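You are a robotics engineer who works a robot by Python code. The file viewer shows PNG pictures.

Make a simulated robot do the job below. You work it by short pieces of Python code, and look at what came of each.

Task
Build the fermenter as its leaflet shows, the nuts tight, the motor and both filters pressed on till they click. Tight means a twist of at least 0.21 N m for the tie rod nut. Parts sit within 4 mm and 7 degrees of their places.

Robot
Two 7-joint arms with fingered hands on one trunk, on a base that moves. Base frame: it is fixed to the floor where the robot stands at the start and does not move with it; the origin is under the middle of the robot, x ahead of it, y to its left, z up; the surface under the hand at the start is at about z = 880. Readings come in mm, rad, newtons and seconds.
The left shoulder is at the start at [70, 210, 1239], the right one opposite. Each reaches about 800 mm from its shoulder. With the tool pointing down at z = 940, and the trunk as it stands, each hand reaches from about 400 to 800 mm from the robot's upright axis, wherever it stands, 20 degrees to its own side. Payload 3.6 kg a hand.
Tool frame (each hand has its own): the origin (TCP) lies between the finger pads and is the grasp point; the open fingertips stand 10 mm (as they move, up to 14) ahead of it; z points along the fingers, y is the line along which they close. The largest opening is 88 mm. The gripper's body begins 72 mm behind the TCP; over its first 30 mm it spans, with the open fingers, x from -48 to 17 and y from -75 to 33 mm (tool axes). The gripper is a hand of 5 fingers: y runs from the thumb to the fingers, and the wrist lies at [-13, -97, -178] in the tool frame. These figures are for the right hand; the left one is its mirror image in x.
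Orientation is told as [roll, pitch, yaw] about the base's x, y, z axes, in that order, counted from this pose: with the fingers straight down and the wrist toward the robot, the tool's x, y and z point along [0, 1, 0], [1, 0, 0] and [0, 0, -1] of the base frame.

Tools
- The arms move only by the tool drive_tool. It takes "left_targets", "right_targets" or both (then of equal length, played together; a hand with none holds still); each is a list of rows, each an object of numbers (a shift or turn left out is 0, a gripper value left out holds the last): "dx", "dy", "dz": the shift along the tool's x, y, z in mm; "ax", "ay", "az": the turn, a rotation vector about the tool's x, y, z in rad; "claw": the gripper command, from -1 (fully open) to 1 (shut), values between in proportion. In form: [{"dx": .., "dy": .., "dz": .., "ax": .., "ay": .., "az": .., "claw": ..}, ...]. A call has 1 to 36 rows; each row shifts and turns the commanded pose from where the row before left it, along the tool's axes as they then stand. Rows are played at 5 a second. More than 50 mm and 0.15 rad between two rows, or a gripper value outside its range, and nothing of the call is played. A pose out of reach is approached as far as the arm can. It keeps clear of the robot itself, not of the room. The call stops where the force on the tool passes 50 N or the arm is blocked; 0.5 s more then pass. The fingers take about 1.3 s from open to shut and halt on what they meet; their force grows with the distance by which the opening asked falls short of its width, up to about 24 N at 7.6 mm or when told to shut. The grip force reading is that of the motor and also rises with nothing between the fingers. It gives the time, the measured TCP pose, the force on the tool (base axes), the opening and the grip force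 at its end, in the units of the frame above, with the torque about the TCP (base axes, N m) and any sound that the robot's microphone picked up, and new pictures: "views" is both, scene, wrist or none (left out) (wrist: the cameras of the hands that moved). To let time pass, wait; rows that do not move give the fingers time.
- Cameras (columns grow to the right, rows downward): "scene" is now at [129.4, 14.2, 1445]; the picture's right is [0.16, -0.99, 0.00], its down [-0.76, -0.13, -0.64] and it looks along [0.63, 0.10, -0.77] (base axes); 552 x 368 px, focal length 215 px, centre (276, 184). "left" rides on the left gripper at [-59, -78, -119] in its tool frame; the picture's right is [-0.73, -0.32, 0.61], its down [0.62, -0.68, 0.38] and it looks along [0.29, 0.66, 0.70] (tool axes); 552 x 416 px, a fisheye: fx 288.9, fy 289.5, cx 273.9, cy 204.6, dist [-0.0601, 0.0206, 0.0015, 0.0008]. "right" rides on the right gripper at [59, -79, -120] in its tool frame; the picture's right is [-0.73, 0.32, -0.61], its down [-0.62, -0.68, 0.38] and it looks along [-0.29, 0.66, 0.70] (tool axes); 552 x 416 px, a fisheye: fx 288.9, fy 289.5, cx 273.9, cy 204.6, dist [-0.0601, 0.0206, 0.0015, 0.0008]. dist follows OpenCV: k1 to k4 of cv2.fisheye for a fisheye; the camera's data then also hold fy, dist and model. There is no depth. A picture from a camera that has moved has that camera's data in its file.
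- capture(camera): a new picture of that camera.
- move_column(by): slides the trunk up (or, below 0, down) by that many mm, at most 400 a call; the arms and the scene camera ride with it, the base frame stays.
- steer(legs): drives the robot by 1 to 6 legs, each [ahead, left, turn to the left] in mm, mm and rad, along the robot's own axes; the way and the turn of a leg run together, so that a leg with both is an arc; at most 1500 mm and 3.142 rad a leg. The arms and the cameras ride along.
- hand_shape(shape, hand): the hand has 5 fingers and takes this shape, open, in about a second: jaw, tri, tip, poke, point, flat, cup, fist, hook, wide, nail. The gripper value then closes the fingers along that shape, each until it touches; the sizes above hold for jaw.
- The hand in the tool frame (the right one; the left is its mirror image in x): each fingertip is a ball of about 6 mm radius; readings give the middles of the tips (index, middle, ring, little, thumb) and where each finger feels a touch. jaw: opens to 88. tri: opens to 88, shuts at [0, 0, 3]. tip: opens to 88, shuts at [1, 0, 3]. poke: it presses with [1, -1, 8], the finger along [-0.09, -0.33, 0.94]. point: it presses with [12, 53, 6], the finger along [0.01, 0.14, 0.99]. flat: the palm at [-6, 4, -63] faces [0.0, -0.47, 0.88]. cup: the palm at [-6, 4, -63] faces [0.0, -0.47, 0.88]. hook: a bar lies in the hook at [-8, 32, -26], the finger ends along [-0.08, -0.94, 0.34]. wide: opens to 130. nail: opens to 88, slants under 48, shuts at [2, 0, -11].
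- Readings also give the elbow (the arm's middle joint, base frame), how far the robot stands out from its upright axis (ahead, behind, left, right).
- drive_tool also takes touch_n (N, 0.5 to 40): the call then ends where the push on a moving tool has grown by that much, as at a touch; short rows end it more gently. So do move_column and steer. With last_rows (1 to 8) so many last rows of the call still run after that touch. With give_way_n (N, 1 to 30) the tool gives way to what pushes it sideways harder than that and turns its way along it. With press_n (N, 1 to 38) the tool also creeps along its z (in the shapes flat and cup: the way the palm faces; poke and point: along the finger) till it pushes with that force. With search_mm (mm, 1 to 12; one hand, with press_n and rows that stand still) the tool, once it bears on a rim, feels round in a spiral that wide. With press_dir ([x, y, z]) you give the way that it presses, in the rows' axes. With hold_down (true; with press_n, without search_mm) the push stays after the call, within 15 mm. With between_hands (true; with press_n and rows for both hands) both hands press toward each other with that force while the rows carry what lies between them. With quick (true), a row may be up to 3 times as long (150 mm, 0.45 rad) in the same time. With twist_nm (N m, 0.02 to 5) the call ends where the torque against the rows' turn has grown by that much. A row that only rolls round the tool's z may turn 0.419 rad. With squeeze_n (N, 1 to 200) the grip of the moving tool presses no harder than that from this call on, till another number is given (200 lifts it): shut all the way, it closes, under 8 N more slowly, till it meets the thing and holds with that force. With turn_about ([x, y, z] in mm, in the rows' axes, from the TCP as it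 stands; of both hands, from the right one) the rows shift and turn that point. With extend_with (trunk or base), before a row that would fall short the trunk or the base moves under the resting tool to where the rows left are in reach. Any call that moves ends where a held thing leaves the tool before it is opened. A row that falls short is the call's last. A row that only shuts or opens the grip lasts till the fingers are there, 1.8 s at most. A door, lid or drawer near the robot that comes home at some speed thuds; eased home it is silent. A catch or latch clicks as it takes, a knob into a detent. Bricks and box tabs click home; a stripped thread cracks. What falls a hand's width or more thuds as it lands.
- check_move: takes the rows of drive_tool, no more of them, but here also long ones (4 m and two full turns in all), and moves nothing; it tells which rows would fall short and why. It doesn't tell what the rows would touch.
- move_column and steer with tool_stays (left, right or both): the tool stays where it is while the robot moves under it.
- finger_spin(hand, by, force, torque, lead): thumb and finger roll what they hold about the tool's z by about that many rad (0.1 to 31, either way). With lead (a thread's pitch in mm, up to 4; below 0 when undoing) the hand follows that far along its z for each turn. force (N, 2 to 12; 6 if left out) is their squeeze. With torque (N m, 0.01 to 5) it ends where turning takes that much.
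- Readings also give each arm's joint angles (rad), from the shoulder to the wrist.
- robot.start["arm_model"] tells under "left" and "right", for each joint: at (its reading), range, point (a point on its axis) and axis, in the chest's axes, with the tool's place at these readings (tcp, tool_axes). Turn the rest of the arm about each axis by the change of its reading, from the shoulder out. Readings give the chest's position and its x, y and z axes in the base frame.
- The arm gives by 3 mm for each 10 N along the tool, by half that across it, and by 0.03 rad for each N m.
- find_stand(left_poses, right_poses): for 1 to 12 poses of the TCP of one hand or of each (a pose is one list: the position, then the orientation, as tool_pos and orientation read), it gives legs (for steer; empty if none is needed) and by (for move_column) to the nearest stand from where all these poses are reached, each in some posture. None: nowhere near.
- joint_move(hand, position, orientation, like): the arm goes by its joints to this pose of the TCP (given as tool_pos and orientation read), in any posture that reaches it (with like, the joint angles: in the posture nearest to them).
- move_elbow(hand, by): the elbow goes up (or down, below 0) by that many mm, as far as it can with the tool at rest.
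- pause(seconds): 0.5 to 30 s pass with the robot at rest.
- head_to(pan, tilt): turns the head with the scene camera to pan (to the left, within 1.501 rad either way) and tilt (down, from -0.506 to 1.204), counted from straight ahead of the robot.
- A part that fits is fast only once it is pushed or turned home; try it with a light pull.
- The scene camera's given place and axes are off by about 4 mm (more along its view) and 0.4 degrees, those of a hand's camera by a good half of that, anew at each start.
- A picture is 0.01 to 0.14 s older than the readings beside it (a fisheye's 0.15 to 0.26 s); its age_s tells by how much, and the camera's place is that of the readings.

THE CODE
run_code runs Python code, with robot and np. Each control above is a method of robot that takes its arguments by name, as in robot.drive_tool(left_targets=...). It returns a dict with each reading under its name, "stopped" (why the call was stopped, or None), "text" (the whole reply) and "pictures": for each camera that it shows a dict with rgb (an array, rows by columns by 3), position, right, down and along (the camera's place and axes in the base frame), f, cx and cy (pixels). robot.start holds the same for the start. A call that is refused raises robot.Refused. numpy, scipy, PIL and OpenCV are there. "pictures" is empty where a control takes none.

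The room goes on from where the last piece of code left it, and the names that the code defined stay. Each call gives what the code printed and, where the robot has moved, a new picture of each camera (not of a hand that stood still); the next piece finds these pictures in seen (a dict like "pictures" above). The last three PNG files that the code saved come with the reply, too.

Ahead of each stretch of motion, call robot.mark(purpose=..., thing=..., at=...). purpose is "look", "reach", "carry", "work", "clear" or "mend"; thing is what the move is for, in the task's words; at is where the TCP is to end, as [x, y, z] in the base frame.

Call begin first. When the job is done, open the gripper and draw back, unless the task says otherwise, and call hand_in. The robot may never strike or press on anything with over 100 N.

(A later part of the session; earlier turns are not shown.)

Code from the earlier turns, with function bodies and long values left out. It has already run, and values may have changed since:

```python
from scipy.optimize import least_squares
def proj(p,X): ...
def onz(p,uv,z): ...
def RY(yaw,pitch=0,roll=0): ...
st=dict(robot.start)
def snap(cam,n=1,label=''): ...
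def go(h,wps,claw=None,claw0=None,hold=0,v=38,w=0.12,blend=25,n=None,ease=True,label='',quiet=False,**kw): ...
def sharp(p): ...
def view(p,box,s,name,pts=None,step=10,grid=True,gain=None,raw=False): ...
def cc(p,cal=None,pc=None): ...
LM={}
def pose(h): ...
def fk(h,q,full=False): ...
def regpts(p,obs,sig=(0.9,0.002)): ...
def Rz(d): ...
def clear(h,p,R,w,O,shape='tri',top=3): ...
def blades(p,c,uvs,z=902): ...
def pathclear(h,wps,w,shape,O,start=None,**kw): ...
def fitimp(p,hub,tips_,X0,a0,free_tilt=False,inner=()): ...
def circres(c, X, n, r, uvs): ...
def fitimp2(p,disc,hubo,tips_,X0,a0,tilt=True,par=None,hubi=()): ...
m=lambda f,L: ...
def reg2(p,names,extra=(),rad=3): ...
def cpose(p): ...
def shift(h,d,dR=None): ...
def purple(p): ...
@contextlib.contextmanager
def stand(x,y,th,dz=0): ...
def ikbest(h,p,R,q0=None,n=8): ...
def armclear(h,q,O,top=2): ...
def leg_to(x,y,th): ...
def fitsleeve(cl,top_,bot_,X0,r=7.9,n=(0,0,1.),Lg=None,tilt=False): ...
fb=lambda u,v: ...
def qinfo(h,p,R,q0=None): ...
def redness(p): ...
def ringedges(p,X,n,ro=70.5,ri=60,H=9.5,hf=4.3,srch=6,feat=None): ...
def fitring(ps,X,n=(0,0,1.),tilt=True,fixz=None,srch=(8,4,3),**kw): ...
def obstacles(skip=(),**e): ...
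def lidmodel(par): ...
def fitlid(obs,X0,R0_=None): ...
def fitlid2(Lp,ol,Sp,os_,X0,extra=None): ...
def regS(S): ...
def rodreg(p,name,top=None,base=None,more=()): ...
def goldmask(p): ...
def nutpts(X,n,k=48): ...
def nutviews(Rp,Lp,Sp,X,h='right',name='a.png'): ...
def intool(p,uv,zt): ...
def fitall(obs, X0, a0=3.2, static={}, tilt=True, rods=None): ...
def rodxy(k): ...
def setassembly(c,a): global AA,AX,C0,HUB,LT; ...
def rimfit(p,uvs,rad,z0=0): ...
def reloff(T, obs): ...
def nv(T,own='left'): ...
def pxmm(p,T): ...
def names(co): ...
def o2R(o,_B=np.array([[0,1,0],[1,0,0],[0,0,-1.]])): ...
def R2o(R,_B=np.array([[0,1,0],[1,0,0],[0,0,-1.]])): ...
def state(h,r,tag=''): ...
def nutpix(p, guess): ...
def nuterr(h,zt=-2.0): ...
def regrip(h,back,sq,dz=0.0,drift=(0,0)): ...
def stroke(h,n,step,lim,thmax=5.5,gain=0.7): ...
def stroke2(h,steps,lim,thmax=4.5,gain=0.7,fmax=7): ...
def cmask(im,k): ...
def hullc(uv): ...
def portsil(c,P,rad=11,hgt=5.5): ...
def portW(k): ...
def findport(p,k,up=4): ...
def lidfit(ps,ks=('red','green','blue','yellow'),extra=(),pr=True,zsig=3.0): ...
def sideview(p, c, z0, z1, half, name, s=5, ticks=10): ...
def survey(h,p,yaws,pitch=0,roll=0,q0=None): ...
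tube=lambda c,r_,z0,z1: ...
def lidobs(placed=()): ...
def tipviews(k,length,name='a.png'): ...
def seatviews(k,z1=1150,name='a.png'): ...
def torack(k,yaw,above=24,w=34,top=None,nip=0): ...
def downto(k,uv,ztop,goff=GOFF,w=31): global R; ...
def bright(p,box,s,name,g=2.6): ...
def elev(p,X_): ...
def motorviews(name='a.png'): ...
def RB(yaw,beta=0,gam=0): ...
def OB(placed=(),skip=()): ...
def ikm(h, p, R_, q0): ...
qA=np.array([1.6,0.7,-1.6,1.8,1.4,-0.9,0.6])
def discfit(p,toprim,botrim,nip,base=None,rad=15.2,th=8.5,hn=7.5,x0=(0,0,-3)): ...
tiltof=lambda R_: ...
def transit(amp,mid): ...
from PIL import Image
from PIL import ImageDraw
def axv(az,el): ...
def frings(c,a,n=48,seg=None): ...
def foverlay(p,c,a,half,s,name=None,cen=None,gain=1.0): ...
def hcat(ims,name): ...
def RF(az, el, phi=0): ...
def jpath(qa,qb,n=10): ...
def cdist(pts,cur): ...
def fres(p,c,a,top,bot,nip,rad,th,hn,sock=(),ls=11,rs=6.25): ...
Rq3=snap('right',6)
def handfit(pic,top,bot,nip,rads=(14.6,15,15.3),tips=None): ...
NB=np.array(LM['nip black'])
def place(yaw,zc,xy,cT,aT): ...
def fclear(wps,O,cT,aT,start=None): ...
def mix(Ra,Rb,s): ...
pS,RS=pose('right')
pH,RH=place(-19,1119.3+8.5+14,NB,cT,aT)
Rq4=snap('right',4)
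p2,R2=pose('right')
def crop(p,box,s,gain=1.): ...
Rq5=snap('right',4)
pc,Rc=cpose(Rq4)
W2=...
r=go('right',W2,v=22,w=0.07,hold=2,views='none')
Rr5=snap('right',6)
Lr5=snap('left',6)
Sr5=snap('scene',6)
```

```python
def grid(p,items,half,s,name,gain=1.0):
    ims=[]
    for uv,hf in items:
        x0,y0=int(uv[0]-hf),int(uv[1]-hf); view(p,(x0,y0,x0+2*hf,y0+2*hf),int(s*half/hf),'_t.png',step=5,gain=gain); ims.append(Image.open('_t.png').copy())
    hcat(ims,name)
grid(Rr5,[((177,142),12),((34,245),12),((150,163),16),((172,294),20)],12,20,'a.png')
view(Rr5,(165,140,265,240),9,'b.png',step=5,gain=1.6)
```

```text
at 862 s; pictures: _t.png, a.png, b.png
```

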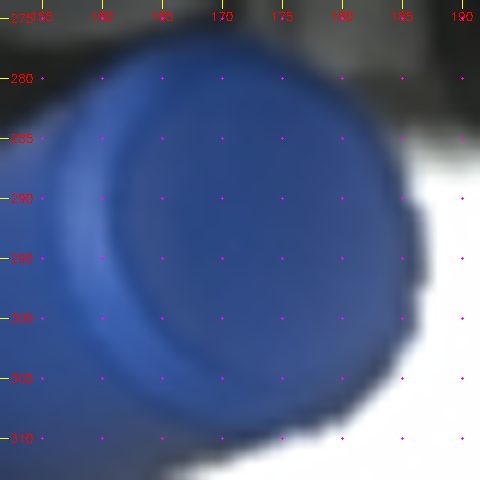

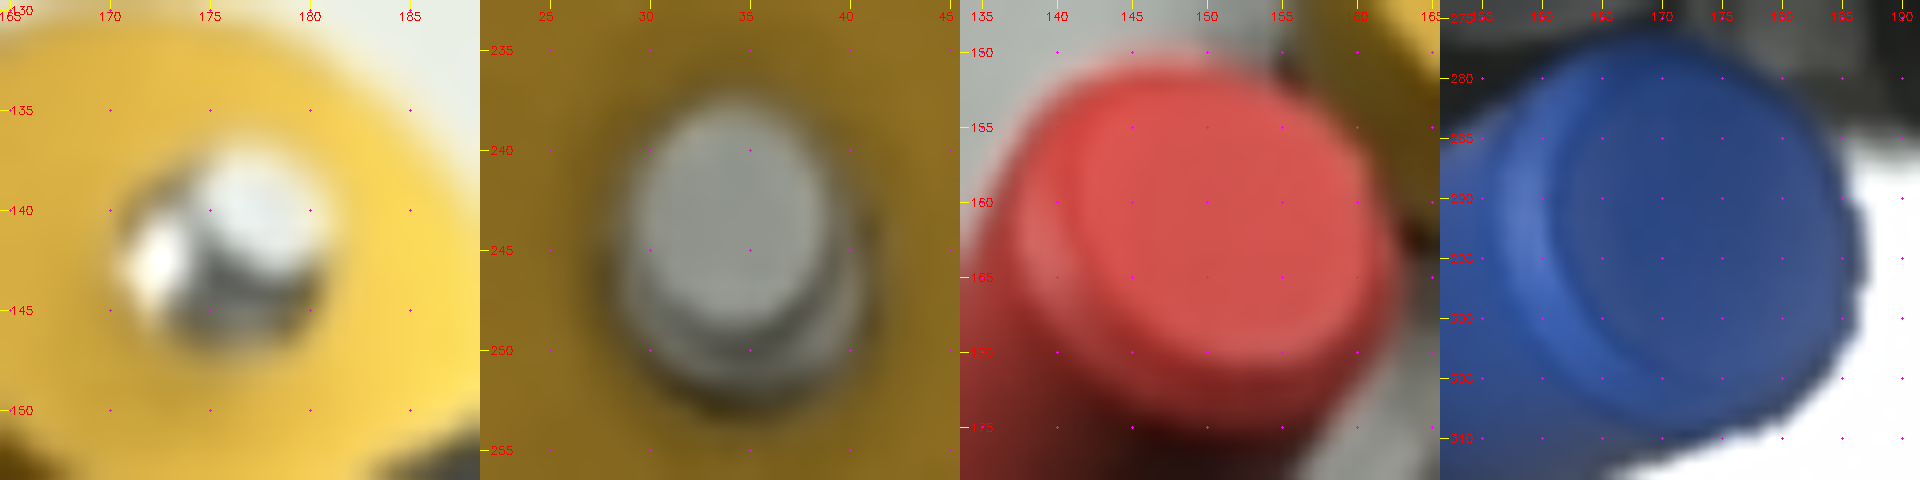

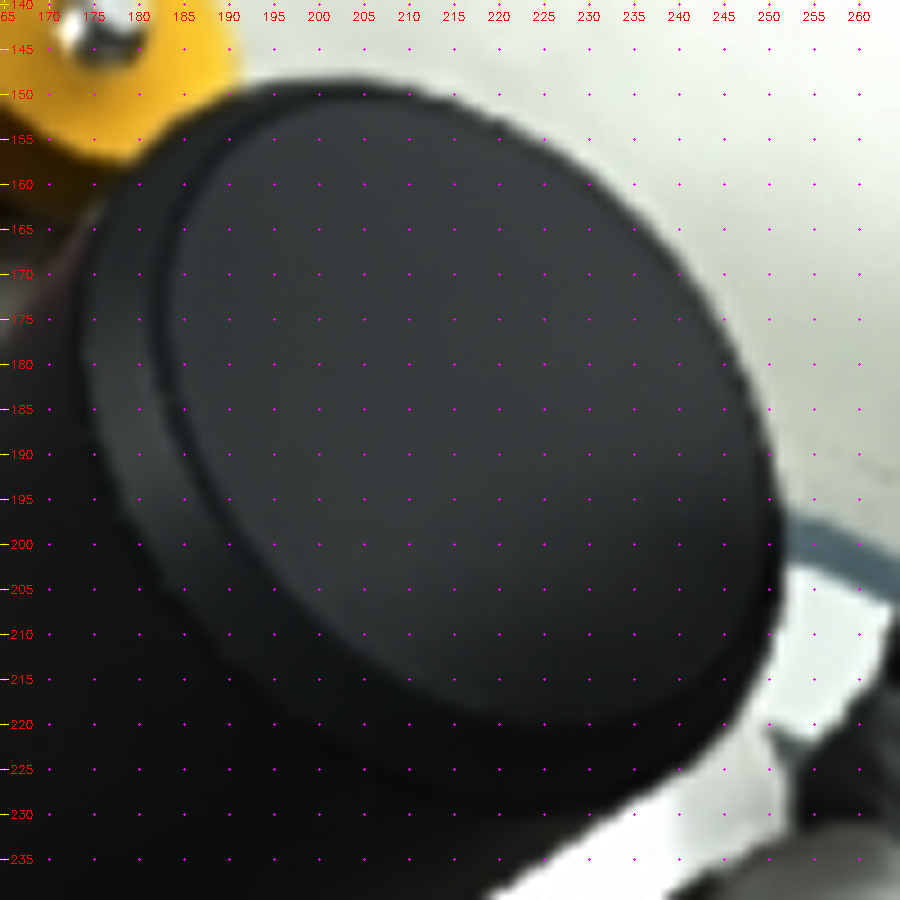

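```python
mt=[(183,172),(185,160),(192,152.5),(203,150.3),(213,151.3),(225,156.5),(236,165),(244.5,177),(249.5,192),(250,203),(246,213),(238,218.7),(226,220.3),(213,217.5),(201,210),(191,198),(185,185)]
def circfit(p,uvs,z,x0):
    def f(x):
        t=np.linspace(0,2*np.pi,181); return cdist(uvs,proj(cc(p),np.c_[x[0]+x[2]*np.cos(t),x[1]+x[2]*np.sin(t),z+0*t]))
    s=least_squares(f,x0); return s.x,s.fun.std()
x,e=circfit(Rr5,mt,1164.5,[509,27,18]); um=proj(cc(Rr5),[x[0],x[1],1164.5])[0]; print(x,e,um)
obs=[(LM['rf'],(177.5,139.8)),(LM['rl'],(34,242.7)),(LM['rtop'],(151.3,160.5)),(LM['btop'],(173.5,292.7)),(LM['mtop'],um),(NB,(228.8,260.0))]
wtop5=[(252,232.4),(258,230.7),(264,232),(271,235.2),(276,240),(280,247),(283,255),(284,263),(283,271),(280,277),(260,280),(253,276),(248,271),(244,263),(241.3,254),(242,245)]
wbot5=[(245,235.5),(239,239.3),(234.7,244.5),(232.8,251),(232.3,257),(234.5,267),(237.5,272.5),(241,277.5)]
def worldfit(pic,top,bot,nip,rad,x0):
    def f(x):
        a=np.array([x[3],x[4],1.]); a/=np.linalg.norm(a); return fres(pic,x[:3],a,top,bot,nip,rad,rad*8.56/15.7,rad*7.8/15.7)
    s=least_squares(f,np.r_[x0,0,0]); a=np.array([s.x[3],s.x[4],1.]); a/=np.linalg.norm(a); return s.x[:3],a,s.fun.std()
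for sig in ((1.5,.003),(3,.006),(5,.002)):
    regpts(Rr5,obs,sig); print('  cam',cc(Rr5)['position'].round(1),'nipple seen at',onz(Rr5,(228.8,260.0),1113).round(1))
    for rad in (14.7,15):
        c,a,e=worldfit(Rr5,wtop5,wbot5,(273.3,252.5),rad,[498,-16,1140]); print('   ',rad,c.round(1),np.degrees(a[:2]).round(1),round(e,2),'socket end',(c-a*15.7).round(1))
o5=handfit(Rr5,wtop5,wbot5,(273.3,252.5),(14.4,14.7,15),np.array(st['right_fingertips'])[[0,1,4]])
```

```text
[511.86  28.35  17.8 ] 0.6244195146616413 [218.28 183.36]
reg right [ 0.72  3.54 -0.88] [-0.14  0.02 -0.1 ] res [ 0.6  0.3  0.3  0.2 -0.7  0.1 -0.3  0.5  0.7 -2.4 -0.4 -0.2]
  cam [ 428.    69.  1254.8] nipple seen at [ 503.4  -10.2 1113. ]
    14.7 [ 494.1  -15.9 1140. ] [-1.3 -0.9] 0.36 socket end [ 494.5  -15.7 1124.3]
    15 [ 495.5  -17.6 1137.6] [-1.3 -0.9] 0.36 socket end [ 495.8  -17.4 1121.9]
reg right [ 0.66  2.83 -1.18] [-0.32  0.08 -0.26] res [ 0.6  0.1  0.5  0.2 -0.6  0.1 -0.4  0.5  0.7 -1.8 -0.7 -0.2]
  cam [ 428.4   69.4 1255.2] nipple seen at [ 503.4  -10.2 1113. ]
    14.7 [ 494.1  -15.8 1140.4] [-1.1 -0.7] 0.36 socket end [ 494.4  -15.6 1124.7]
    15 [ 495.4  -17.5 1138.1] [-1.1 -0.7] 0.36 socket end [ 495.7  -17.3 1122.4]
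reg right [ 0.79  3.91 -0.92] [-0.04  0.01 -0.03] res [ 0.5  0.5  0.3  0.2 -0.7  0.1 -0.3  0.4  0.6 -2.7 -0.4 -0.2]
  cam [ 427.7   68.8 1254.7] nipple seen at [ 503.4  -10.2 1113. ]
    14.7 [ 494.   -16.  1139.9] [-1.4 -0.9] 0.36 socket end [ 494.4  -15.7 1124.2]
    15 [ 495.4  -17.7 1137.6] [-1.4 -0.9] 0.36 socket end [ 495.8  -17.4 1121.9]
14.4 centre [ 3.2 -0.6 -0.6] axis lean x,y deg [-2.1  4. ] rms 0.36
    tips: height over mid-plane [-2.6 -2.  -3.6] radial [19.9 21.2 16.1]
14.7 centre [2.1 1.  1.9] axis lean x,y deg [-2.1  4. ] rms 0.36
    tips: height over mid-plane [-0.3  0.3 -1.2] radial [18.5 19.1 17.6]
15 centre [0.9 2.6 4.4] axis lean x,y deg [-2.1  4. ] rms 0.36
    tips: height over mid-plane [2.1 2.7 1.1] radial [17.1 16.9 19.3]
at 862 s; pictures: none, as the robot has not moved
```

```python
regpts(Rr5,obs,(2,.004))
c5,a5,e=worldfit(Rr5,wtop5,wbot5,(273.3,252.5),14.8,[498,-16,1140]); se=c5-a5*15.7; print(c5,se,se-NB)
cl=cc(Lr5); print('L nipple',proj(cl,NB),'socket',proj(cl,se),'top nipple',proj(cl,c5+a5*12))
obsL=[]
def overlayW(p,c,a,box,s,name,extra=(),shift=(0,0),gain=1.,raw=False):
    cam=cc(p); src=np.clip((p['f32'] if raw else sharp(p))*gain,0,255).astype(np.uint8)
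    im=Image.fromarray(src).crop(box).resize(((box[2]-box[0])*s,(box[3]-box[1])*s),Image.BICUBIC); d=ImageDraw.Draw(im)
    Q=[(x,col) for (A,B),col in zip(frings(c,a,36,[(6.25,-15.7,-4.2),(15,-4.2,4.2),(2.75,4.2,12)]),[(0,255,0),(255,0,0),(0,0,255)]) for x in (A,B)]+list(extra)
    for X,col in Q:
        for q in (proj(cam,X)+shift-[box[0],box[1]]+.5)*s: d.ellipse([q[0]-1.5,q[1]-1.5,q[0]+1.5,q[1]+1.5],fill=col)
    if name: im.save(name)
    return im
def ringz(c,r,z,n=30): t=np.linspace(0,2*np.pi,n); return np.c_[c[0]+r*np.cos(t),c[1]+r*np.sin(t),z+0*t]
ex=[(ringz(NB,2.75,1113,16),(255,0,255)),(ringz(NB,2.75,1104.5,16),(255,0,255)),(ringz(NB,8.2,1104),(0,255,255)),(ringz(LM['btop'],8.5,1119),(255,255,0)),(ringz(LM['rr'],3,1093.6),(255,0,0))]
overlayW(Lr5,c5,a5,(266,38,330,96),16,'a.png',ex,raw=True)
```

```text
reg right [ 0.72  3.28 -0.99] [-0.21  0.03 -0.16] res [ 0.6  0.2  0.4  0.2 -0.7  0.1 -0.4  0.5  0.7 -2.2 -0.5 -0.2]
[ 494.54  -16.44 1139.36] [ 494.87  -16.22 1123.67] [-5.89 -3.95 10.67]
L nipple [[298.92  73.48]] socket [[298.03  63.34]] top nipple [[283.38  46.02]]
at 862 s; pictures: a.png
```

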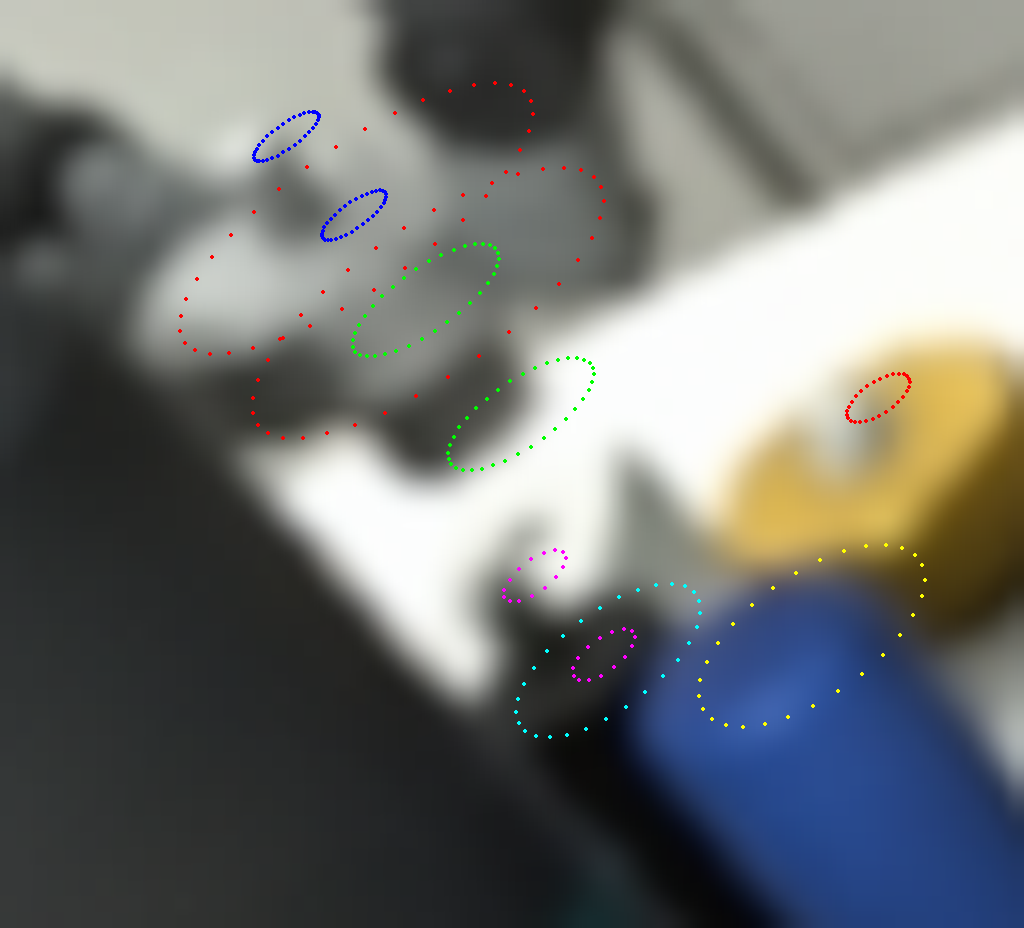

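```python
p,Rr=pose('right'); print(p)
r=robot.pause(seconds=0.5) if False else None
tgt=p+np.array([5.9,3.95,-4.5])
r=go('right',[(p+np.array([4.5,3.0,-1.]),Rr),(tgt,Rr)],v=4,hold=2,views='none',touch_n=4); state('right',r); p6,R6=pose('right'); print(p6-p)
Rr6=snap('right',6); Lr6=snap('left',8)
c6=c5+(p6-p)
a_=overlayW(Lr6,c6,a5,(266,38,330,96),14,None,ex,shift=(-3.2,0.7),raw=True)
hcat([crop(Rr6,(195,215,300,305),9,1.15),a_],'a.png')
```

```text
[ 496.8  -16.5 1142. ]
right pos [502.9, -12.3, 1138.1] ori [ -0.7  -5.  -18.6] F [-0.5, -0.1, -0.3] T [0.0, 0.0, 0.04] w 24.7 gf 9.6
t 863.7 stopped: None ["right joints allow a turn about the tool's z of: [1.047, -1.396]"]
 yaw -18.6 p [ 502.9  -12.3 1138.1] Ftool [-0.3 -0.5  0.3] Tz 0.04 w 24.7 idx [ 6.8 18.8  3.3] mid [-8.4 18.3  3. ] th [  1.2 -16.6   1.7] 
[ 6.1  4.2 -3.9]
at 864 s; pictures: scene, right, a.png
```

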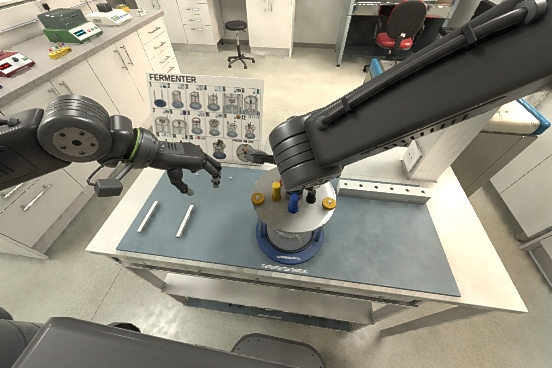

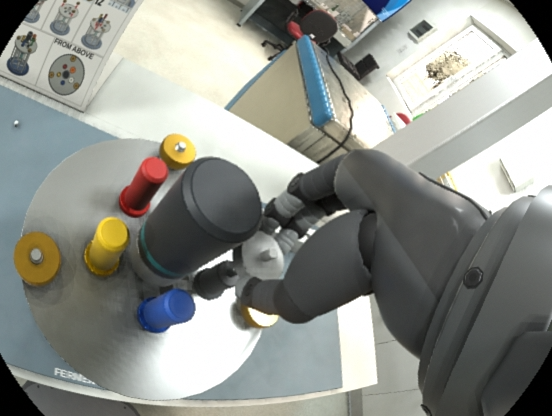

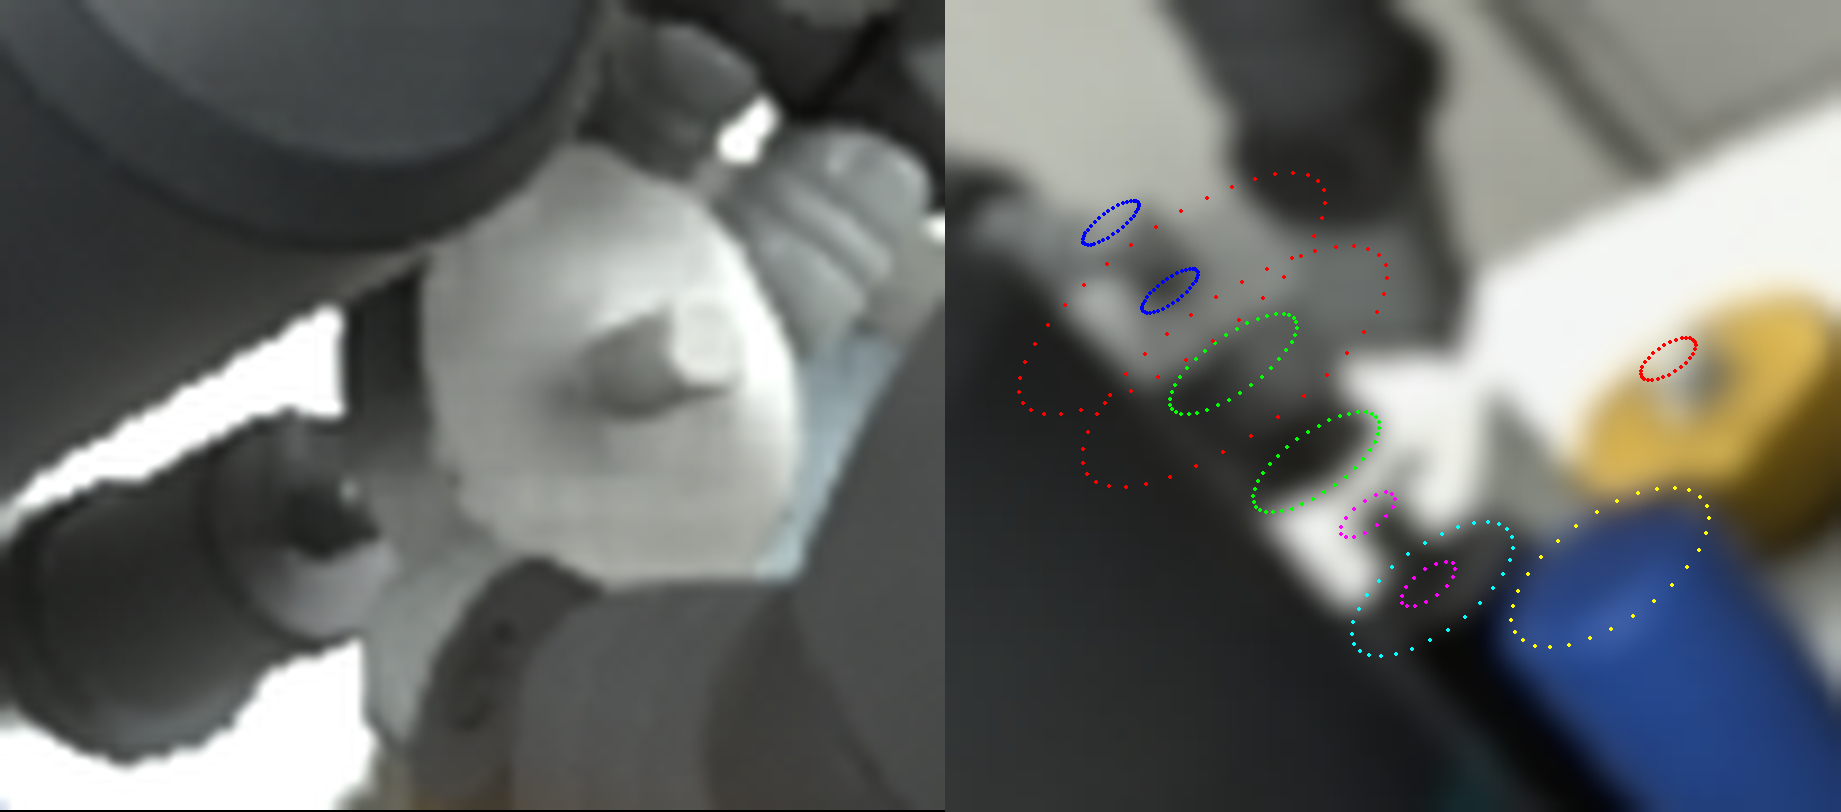

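```python
robot.mark(purpose='work',thing='white filter',at=[float(v) for v in p6-[0,0,15.8]])
r=go('right',[(p6+[-0.2,-0.1,-14.5],R6)],v=2.0,ease=False,views='none',touch_n=3); state('right',r); p7,R7=pose('right'); print(p7-p6,'socket end z',se[2]+(p7-p)[2]); print([l for l in r['text'].split('\n') if 'touch' in l or 'heard' in l or 'mean' in l])
Rr7=snap('right',6); Lr7=snap('left',8)
a_=overlayW(Lr7,c5+(p7-p),a5,(266,38,330,96),14,None,ex,shift=(-3.2,0.7),raw=True)
hcat([crop(Rr7,(195,215,300,305),9,1.15),a_],'a.png')
```

```text
right pos [502.3, -11.8, 1124.3] ori [ -0.7  -5.1 -18.6] F [-0.5, 0.2, 0.8] T [0.0, 0.03, 0.01] w 24.7 gf 9.5
t 865.6 stopped: None ["right joints allow a turn about the tool's z of: [1.222, -1.396]"]
 yaw -18.6 p [ 502.3  -11.8 1124.3] Ftool [ 0.  -0.5 -0.8] Tz 0.01 w 24.7 idx [ 6.8 18.8  3.3] mid [-8.4 18.3  3. ] th [  0.2 -17.5   2.1] 
[ -0.6   0.5 -13.8] socket end z 1105.9682831059072
['right_touch: [[5.5, 14.7, 2.9], [-5.9, 14.1, 2.7], -, -, [0.8, -12.4, 2.3]]']
at 866 s; pictures: scene, right, a.png
```

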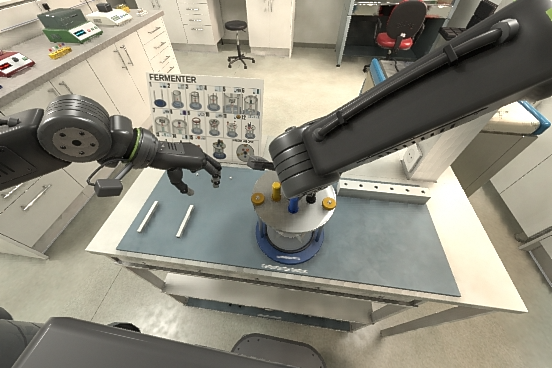

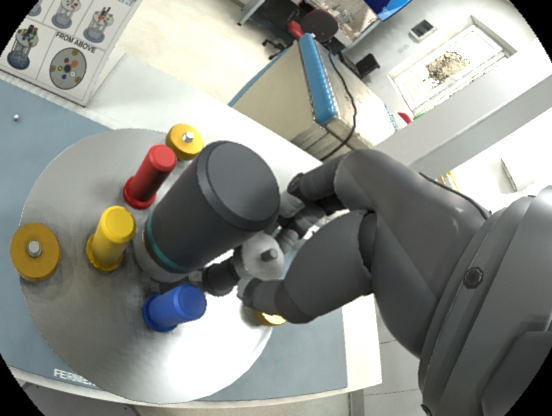

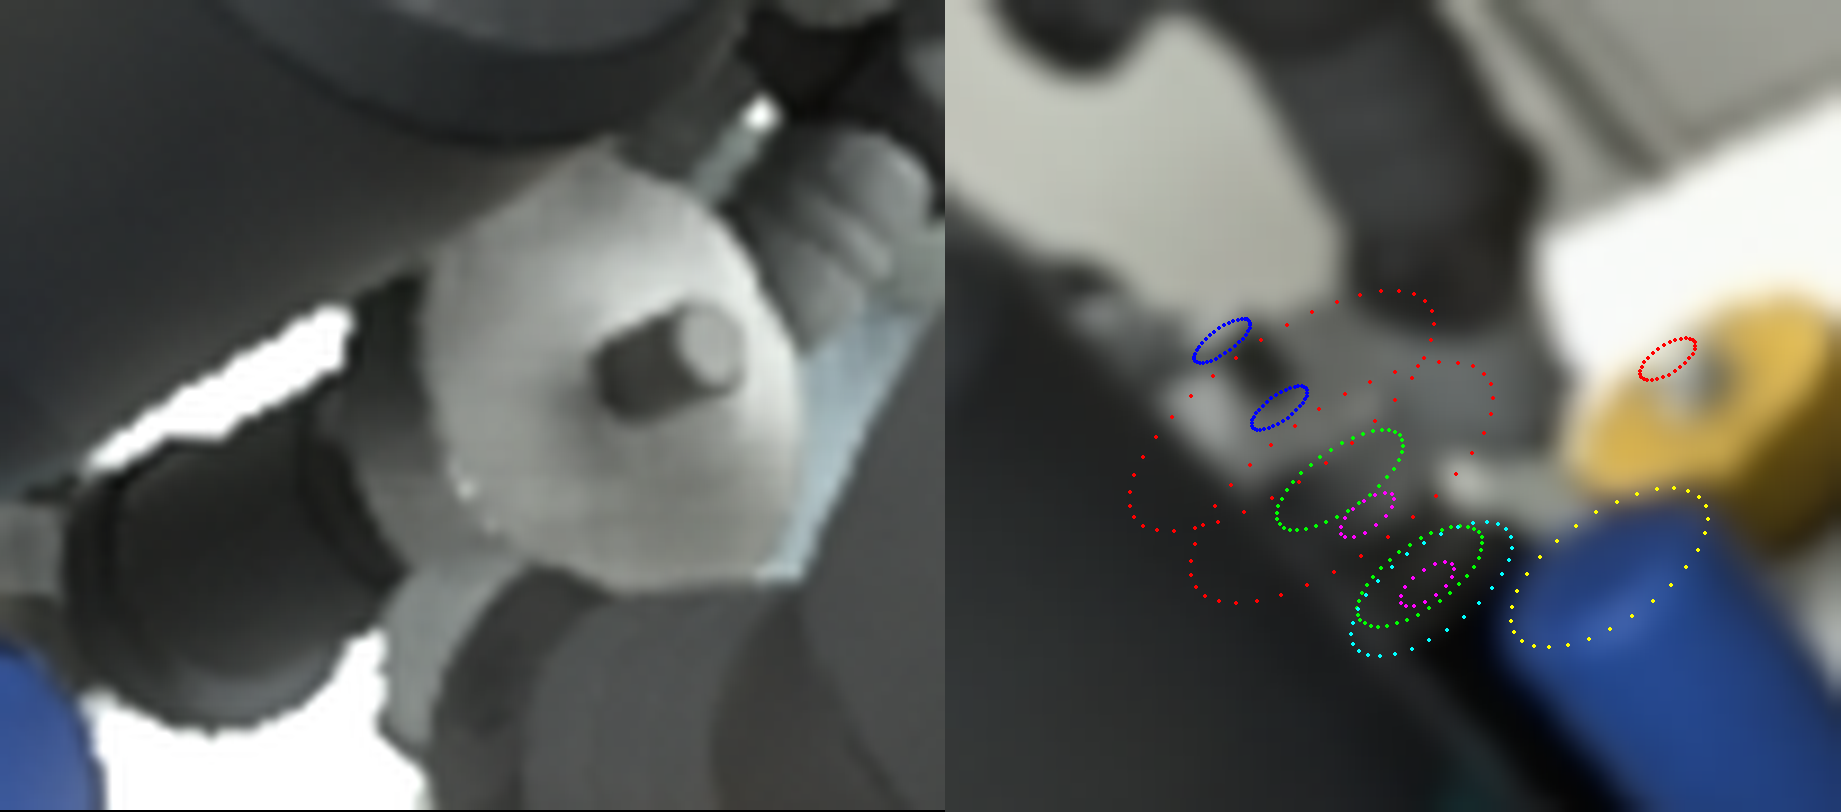

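```python
def pr(r): print([l for l in r['text'].split('\n') if 'right_touch' in l or 'heard' in l or 'right_mean' in l or 'sound' in l])
r=go('right',[(p7+[0,0,-7],R7)],claw=1.0,v=1.0,ease=False,views='none',touch_n=11,squeeze_n=18); state('right',r); p8,R8=pose('right'); print(p8-p7); pr(r)
Rr8=snap('right',6)
hcat([crop(Rr7,(195,215,300,305),8,1.25),crop(Rr8,(195,215,300,305),8,1.25)],'a.png')
```

```text
right pos [501.5, -13.0, 1123.8] ori [ -0.6  -5.  -18.6] F [-0.6, -0.9, 3.9] T [0.03, 0.09, 0.03] w 22.5 gf 18.1
t 867.9 stopped: stopped in row 7 (right hand): the force on the tool changed by as much as was asked; the commanded pose now lies on the row's line, as far along as the tool got ["right joints allow a turn about the tool's z of: [1.222, -1.396]", 'heard: snap', "stopped in row 7 (right hand): the force on the tool changed by as much as was asked; the commanded pose now lies on the row's line, as far along as the tool got"]
 yaw -18.6 p [ 501.5  -13.  1123.8] Ftool [-1.1  0.1 -3.9] Tz 0.03 w 22.5 idx [ 8.1 17.5  3.3] mid [-6.3 17.9  3.5] th [ -1.2 -15.9   2.2] stopped in row 7 (right hand): the force on the tool changed by as much as was asked; the commanded pose now lies on the row's line, as far along as the tool got
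[-0.8 -1.2 -0.5]
['right_touch: [[7.4, 15.5, 2.9], [-5.5, 14.1, 4.2], -, -, [-0.3, -12.7, 2.5]]', 'heard: snap']
at 868 s; pictures: scene, a.png
```

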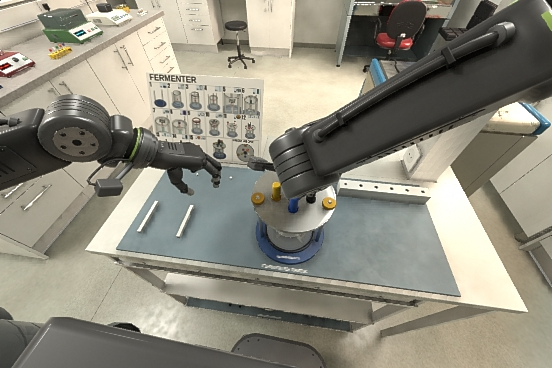

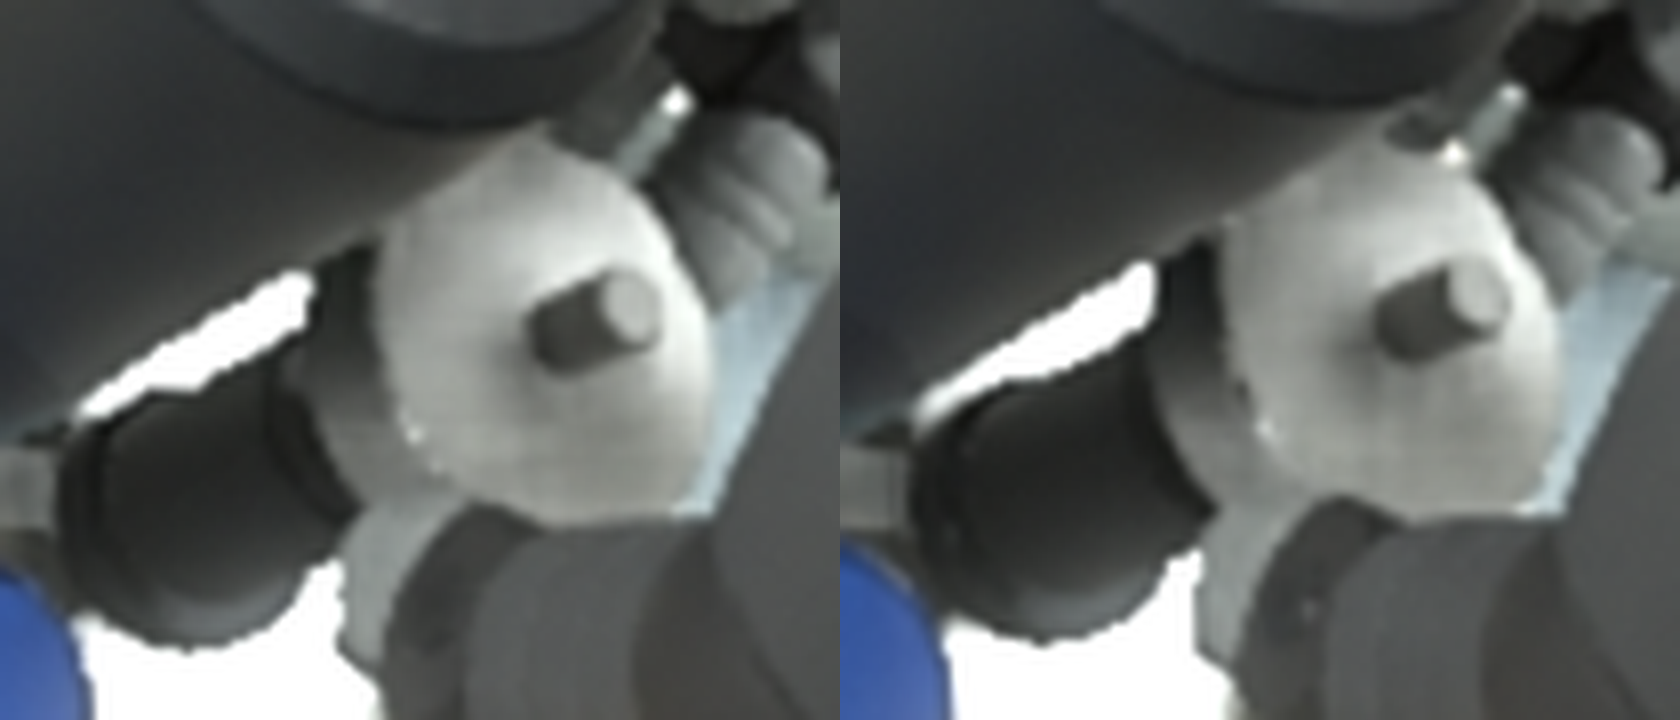

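```python
r=go('right',[(p8+[0,0,2.6],R8)],v=0.7,ease=False,hold=3,views='none'); state('right',r); p9,R9=pose('right'); print(p9-p8); pr(r)
```

```text
right pos [502.2, -13.4, 1124.0] ori [ -0.7  -4.9 -18.6] F [-0.6, 0.5, -0.9] T [-0.03, 0.07, 0.01] w 22.5 gf 17.9
t 869.4 stopped: None ["right joints allow a turn about the tool's z of: [1.222, -1.396]"]
 yaw -18.6 p [ 502.2  -13.4 1124. ] Ftool [ 0.3 -0.8  0.8] Tz 0.01 w 22.5 idx [ 8.4 19.4  3.2] mid [-6.3 17.9  3.5] th [  0.6 -15.2   1.1] 
[ 0.7 -0.4  0.2]
['right_mean force: [-0.68, -0.24, -0.71]', 'right_touch: [[7.3, 15.9, 2.8], [-5.8, 14.5, 2.4], -, -, [0.7, -13.0, 1.6]]']
at 869 s; pictures: scene
```

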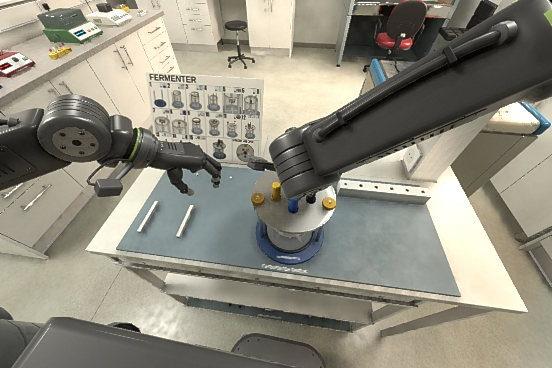

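```python
r=go('right',[(p9+[0,0,1.4],R9)],v=0.7,ease=False,hold=3,views='none'); state('right',r); p10,R10_=pose('right'); print(p10-p8); pr(r)
```

```text
right pos [502.4, -13.3, 1124.4] ori [ -0.7  -4.9 -18.6] F [-1.0, 0.4, -0.6] T [0.0, 0.03, 0.03] w 22.9 gf 17.7
t 870.9 stopped: None ["right joints allow a turn about the tool's z of: [1.222, -1.396]"]
 yaw -18.6 p [ 502.4  -13.3 1124.4] Ftool [ 0.1 -1.1  0.5] Tz 0.03 w 22.9 idx [ 5.9 19.2  3.7] mid [-7.3 17.1  3.1] th [  0.6 -17.3   2.1] 
[ 0.9 -0.3  0.6]
['right_mean force: [-1.1, -0.23, -0.66]', 'right_touch: [[5.4, 15.6, 2.7], [-6.6, 13.3, 3.3], -, -, [2.2, -12.9, 1.4]]']
at 871 s; pictures: scene
```

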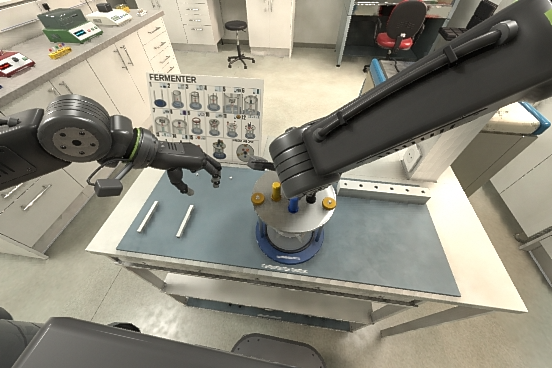

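```python
Rr10=snap('right',8); Sr10=snap('scene',8)
hcat([crop(Rr8,(185,235,300,315),8,1.4),crop(Rr10,(185,235,300,315),8,1.4)],'a.png')
import cv2
def track(pa,pb,box,sr=6):
    A=pa['f32'].mean(2).astype(np.float32); B=pb['f32'].mean(2).astype(np.float32); x0,y0,x1,y1=box; k=8
    A=cv2.resize(A[y0:y1,x0:x1],None,fx=k,fy=k,interpolation=cv2.INTER_CUBIC); B=cv2.resize(B[y0-sr:y1+sr,x0-sr:x1+sr],None,fx=k,fy=k,interpolation=cv2.INTER_CUBIC)
    m=cv2.matchTemplate(B,A,cv2.TM_CCOEFF_NORMED); _,v,_,l=cv2.minMaxLoc(m); return (np.array(l)/k-sr).round(2),round(v,3)
for n,b in (('sparger foot',(203,280,236,300)),('blue foot',(138,296,165,335)),('blue top',(180,280,208,320)),('filter nipple',(258,244,280,264)),('yellow foot',(84,236,125,275))):
    print(n,track(Rr8,Rr10,b))
```

```text
sparger foot (array([-1.5 ,  0.12]), 0.995)
blue foot (array([-0.88,  0.  ]), 0.977)
blue top (array([-1.75,  0.25]), 0.984)
filter nipple (array([-2.  , -0.38]), 0.984)
yellow foot (array([-0.38,  0.38]), 0.977)
at 871 s; pictures: a.png
```

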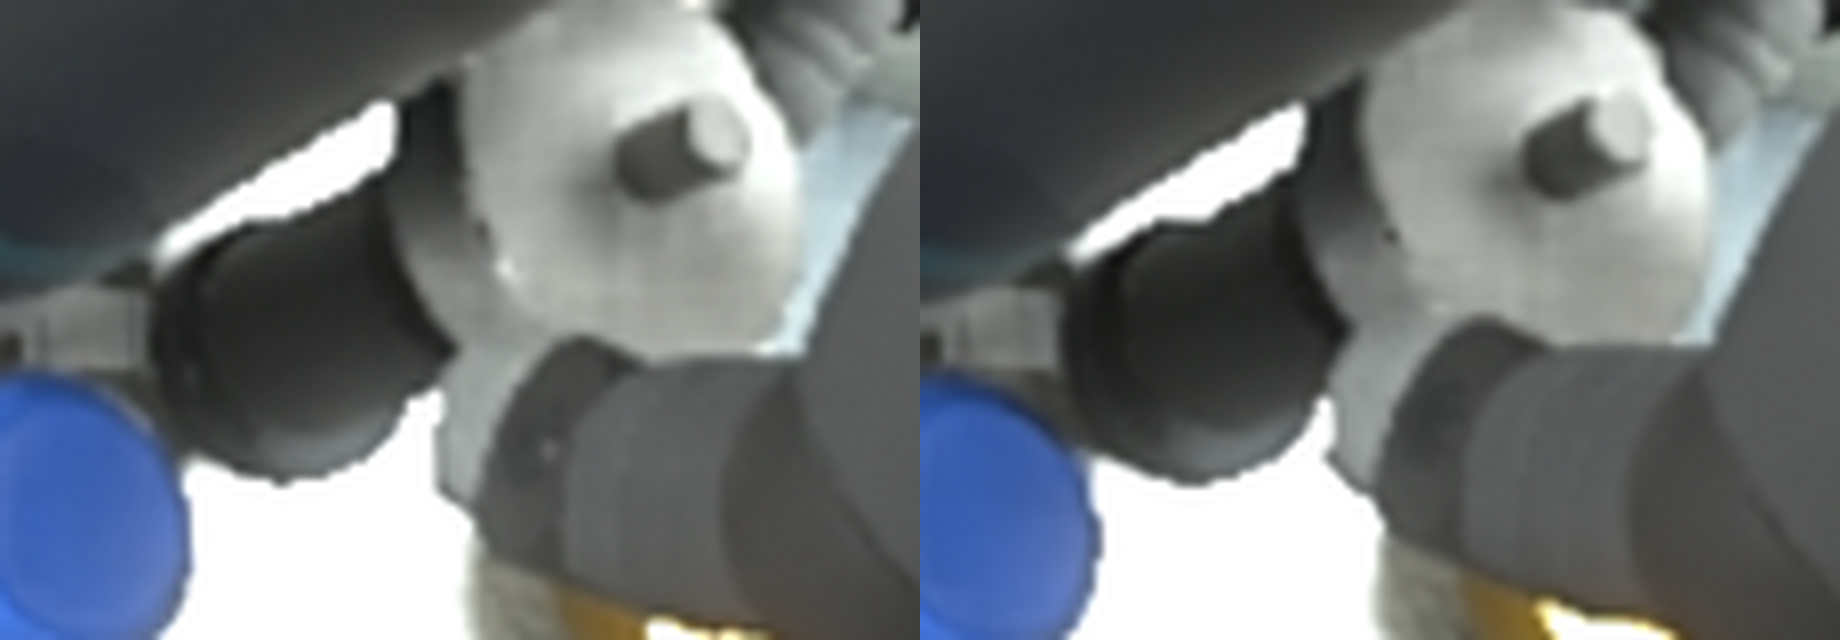

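```python
r=go('right',[(p10+[0,0,3.0],R10_)],v=0.8,ease=False,hold=3,views='none',touch_n=3); state('right',r); p11,R11_=pose('right'); print(p11-p8); pr(r)
Rr11=snap('right',8)
for n,b in (('sparger foot',(203,280,236,300)),('blue foot',(138,296,165,335)),('blue top',(180,280,208,320)),('filter nipple',(258,244,280,264)),('yellow foot',(84,236,125,275))):
    print(n,track(Rr10,Rr11,b))
hcat([crop(Rr10,(185,235,300,315),8,1.4),crop(Rr11,(185,235,300,315),8,1.4)],'a.png')
```

```text
right pos [502.8, -12.2, 1127.4] ori [ -0.7  -5.  -18.6] F [-0.8, 0.3, -0.3] T [0.02, 0.05, 0.0] w 21.6 gf 17.8
t 872.5 stopped: None ["right joints allow a turn about the tool's z of: [1.047, -1.396]"]
 yaw -18.6 p [ 502.8  -12.2 1127.4] Ftool [ 0.  -0.9  0.2] Tz 0.0 w 21.6 idx [ 7.7 17.4  3.2] mid [-7.3 17.1  3.1] th [ -0.4 -16.7   2.4] 
[1.3 0.8 3.6]
['right_mean force: [-0.76, 0.13, -1.04]', 'right_touch: [[5.9, 14.4, 3.3], [-6.2, 13.6, 2.8], -, -, [-0.1, -14.1, 2.3]]']
sparger foot (array([-3.25,  2.  ]), 0.986)
blue foot (array([-1.5 ,  0.75]), 0.921)
blue top (array([-3.62,  2.25]), 0.97)
filter nipple (array([0.5, 2. ]), 0.977)
yellow foot (array([-0.75,  3.25]), 0.971)
at 873 s; pictures: scene, right, a.png
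```

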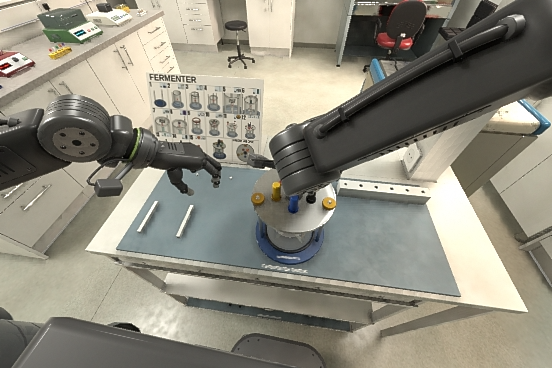

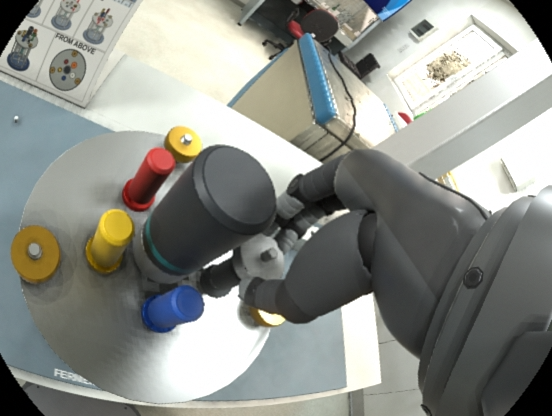

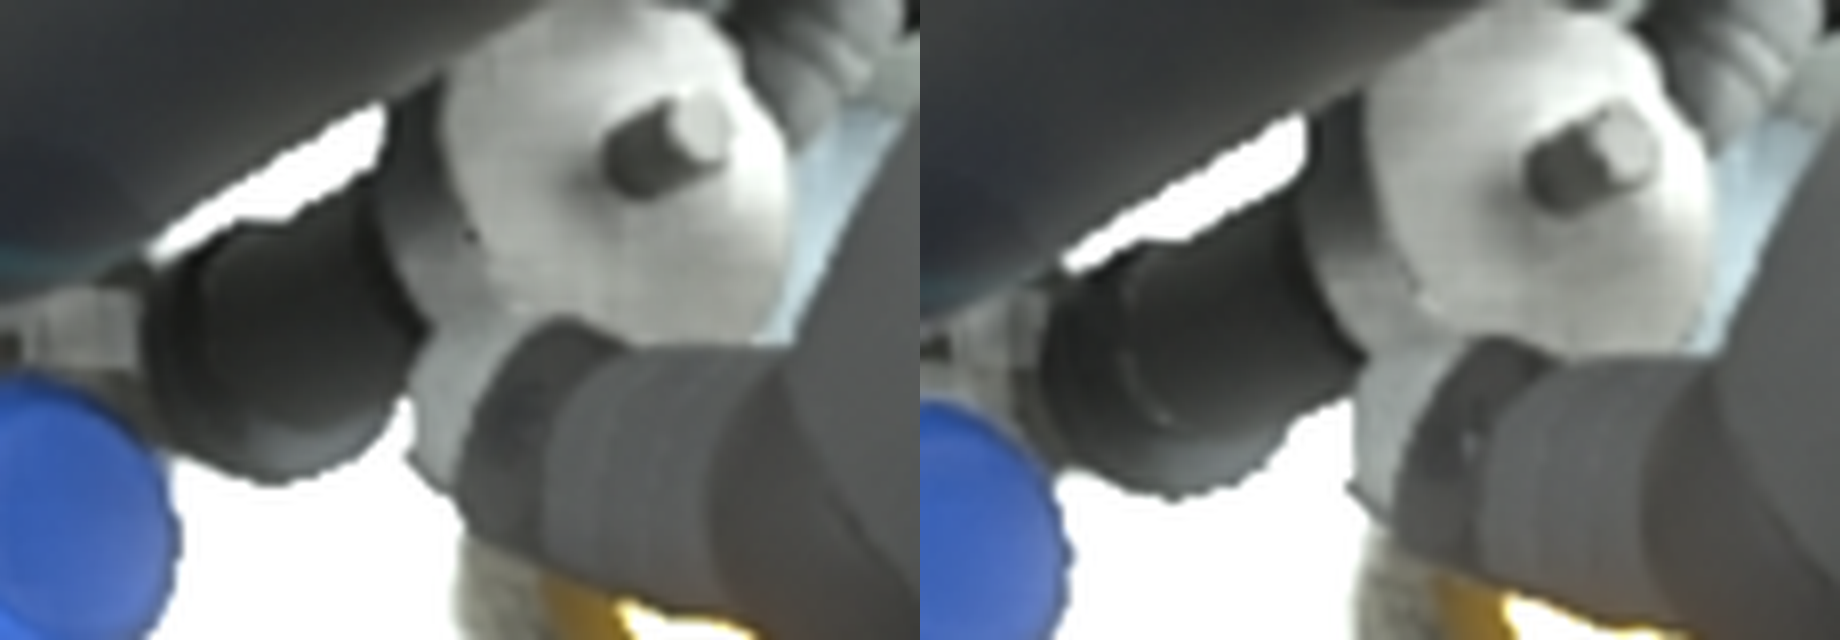

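```python
r=go('right',[(p11+[-0.6,-0.5,-7.0],R11_)],v=1.2,ease=False,views='none',touch_n=5); state('right',r); p12,R12_=pose('right'); print(p12-p8); pr(r)
Rr12=snap('right',8)
hcat([crop(Rr8,(185,235,300,315),8,1.4),crop(Rr12,(185,235,300,315),8,1.4)],'a.png')
PLACED=['red','yellow','blue','black','green','motor','white']; O=OB(PLACED); print(list(O))
OFc=np.array([641.5,-63.5,903.]); NG=np.array(LM['nip green']); qnow=np.array(st['right_joint angles'])
for yaw in (40,50,60,70,80):
    p=OFc+[0,0,2.5]; q,e,mg,j=ikm('right',p,RY(yaw),qA); print('pick',yaw,q.round(2),'e %.1f mg %.2f j%d'%(e,mg,j),clear('right',p,RY(yaw),42,{k:v for k,v in O.items() if k not in('orange','mat')},'tri',top=2),armclear('right',q,O,1))
for yaw in (30,40,50,60,70,80):
    p=np.r_[NG[:2],1149.]; q,e,mg,j=ikm('right',p,RY(yaw),qA); print('place',yaw,q.round(2),'e %.1f mg %.2f j%d'%(e,mg,j),clear('right',p,RY(yaw),38,{k:v for k,v in O.items() if k not in('nip green',)},'tri',top=2),armclear('right',q,O,1),fk('right',q,True)[2][3].round())
```

```text
right pos [503.1, -12.9, 1122.7] ori [ -0.7  -5.1 -18.7] F [-0.2, -0.6, 3.9] T [0.04, 0.05, 0.03] w 21.7 gf 18.0
t 874.0 stopped: None ["right joints allow a turn about the tool's z of: [1.222, -1.396]"]
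 yaw -18.7 p [ 503.1  -12.9 1122.7] Ftool [-0.7  0.3 -3.9] Tz 0.03 w 21.7 idx [ 7.7 17.4  3.2] mid [-7.3 17.1  3.1] th [ -0.4 -16.7   2.4] 
[ 1.6  0.1 -1.1]
['right_touch: [[6.2, 14.5, 3.0], [-6.5, 13.6, 3.2], -, -, [-0.1, -13.2, 1.7]]']
['ring', 'glass', 'rod far top', 'rod left top', 'rod right top', 'baffle49', 'baffle139', 'baffle229', 'baffle319', 'rack', 'post', 'base', 'shaft', 'orange', 'lid', 'lidhub', 'gasket', 'nut far', 'nut left', 'nut right', 'port red', 'in red', 'port yellow', 'in yellow', 'port blue', 'in blue', 'port black', 'in black', 'nip black', 'port green', 'in green', 'nip green', 'in motor', 'mat', 'on white', 'nip white']
pick 40 [ 1.2   0.62 -1.62  1.57  0.96 -0.71  0.49] e 0.0 mg 0.70 j6 [(12.5, 'lid', [66, -85, -130]), (15.8, 'glass', [66, -85, -130])] [(30.3, 'lid')]
pick 50 [ 1.18  0.62 -1.57  1.51  1.18 -0.68  0.13] e 0.0 mg 0.73 j6 [(17.9, 'lid', [66, -85, -130]), (21.2, 'rack', [-32, -3, -46])] [(45.1, 'lid')]
pick 60 [ 1.15  0.6  -1.51  1.44  1.39 -0.71 -0.24] e 0.0 mg 0.70 j6 [(22.8, 'rack', [-31, -7, -47]), (30.5, 'lid', [66, -85, -130])] [(58.8, 'lid')]
pick 70 [ 1.22  0.57 -1.6   1.35  1.67 -0.71 -0.58] e 0.0 mg 0.70 j6 [(25.6, 'rack', [-31, -7, -47]), (38.2, 'base', [8, 37, -6])] [(71.2, 'lid')]
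pick 80 [ 1.33  0.52 -1.78  1.26  2.01 -0.71 -0.93] e 0.0 mg 0.70 j6 [(29.6, 'rack', [-31, -7, -47]), (32.2, 'base', [8, 37, -6])] [(82.1, 'lid')]
place 30 [ 2.18  0.48 -2.02  2.07  1.35 -0.88  1.23] e 0.0 mg 0.44 j4 [(7.0, 'in motor', [2, -32, -16]), (16.2, 'in green', [7, 25, 2])] [(128.6, 'in motor')] [ 397. -323. 1418.]
place 40 [ 2.12  0.53 -1.97  2.05  1.4  -0.83  0.97] e 0.0 mg 0.46 j4 [(12.3, 'in motor', [2, -32, -16]), (16.2, 'in green', [7, 25, 2])] [(131.5, 'in motor')] [ 400. -339. 1400.]
place 50 [ 2.06  0.57 -1.93  2.02  1.51 -0.79  0.69] e 0.0 mg 0.49 j4 [(16.2, 'in green', [7, 25, 2]), (17.3, 'in motor', [2, -32, -16])] [(134.6, 'in motor')] [ 402. -349. 1385.]
place 60 [ 2.02  0.59 -1.9   1.97  1.67 -0.76  0.37] e 0.0 mg 0.54 j4 [(14.8, 'in motor', [7, 25, 2]), (16.2, 'in green', [-7, 25, 2])] [(137.6, 'in motor')] [ 404. -354. 1375.]
place 70 [ 2.    0.6  -1.89  1.91  1.86 -0.75  0.05] e 0.0 mg 0.60 j4 [(10.4, 'in motor', [7, 25, 2]), (16.2, 'in green', [-7, 25, 2])] [(140.5, 'in motor')] [ 406. -354. 1369.]
place 80 [ 1.99  0.58 -1.9   1.85  2.06 -0.77 -0.28] e 0.0 mg 0.65 j6 [(6.0, 'in motor', [7, 25, 2]), (16.2, 'in green', [-7, 25, 2])] [(143.3, 'in motor')] [ 409. -350. 1368.]
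at 874 s; pictures: scene, right, a.png
```

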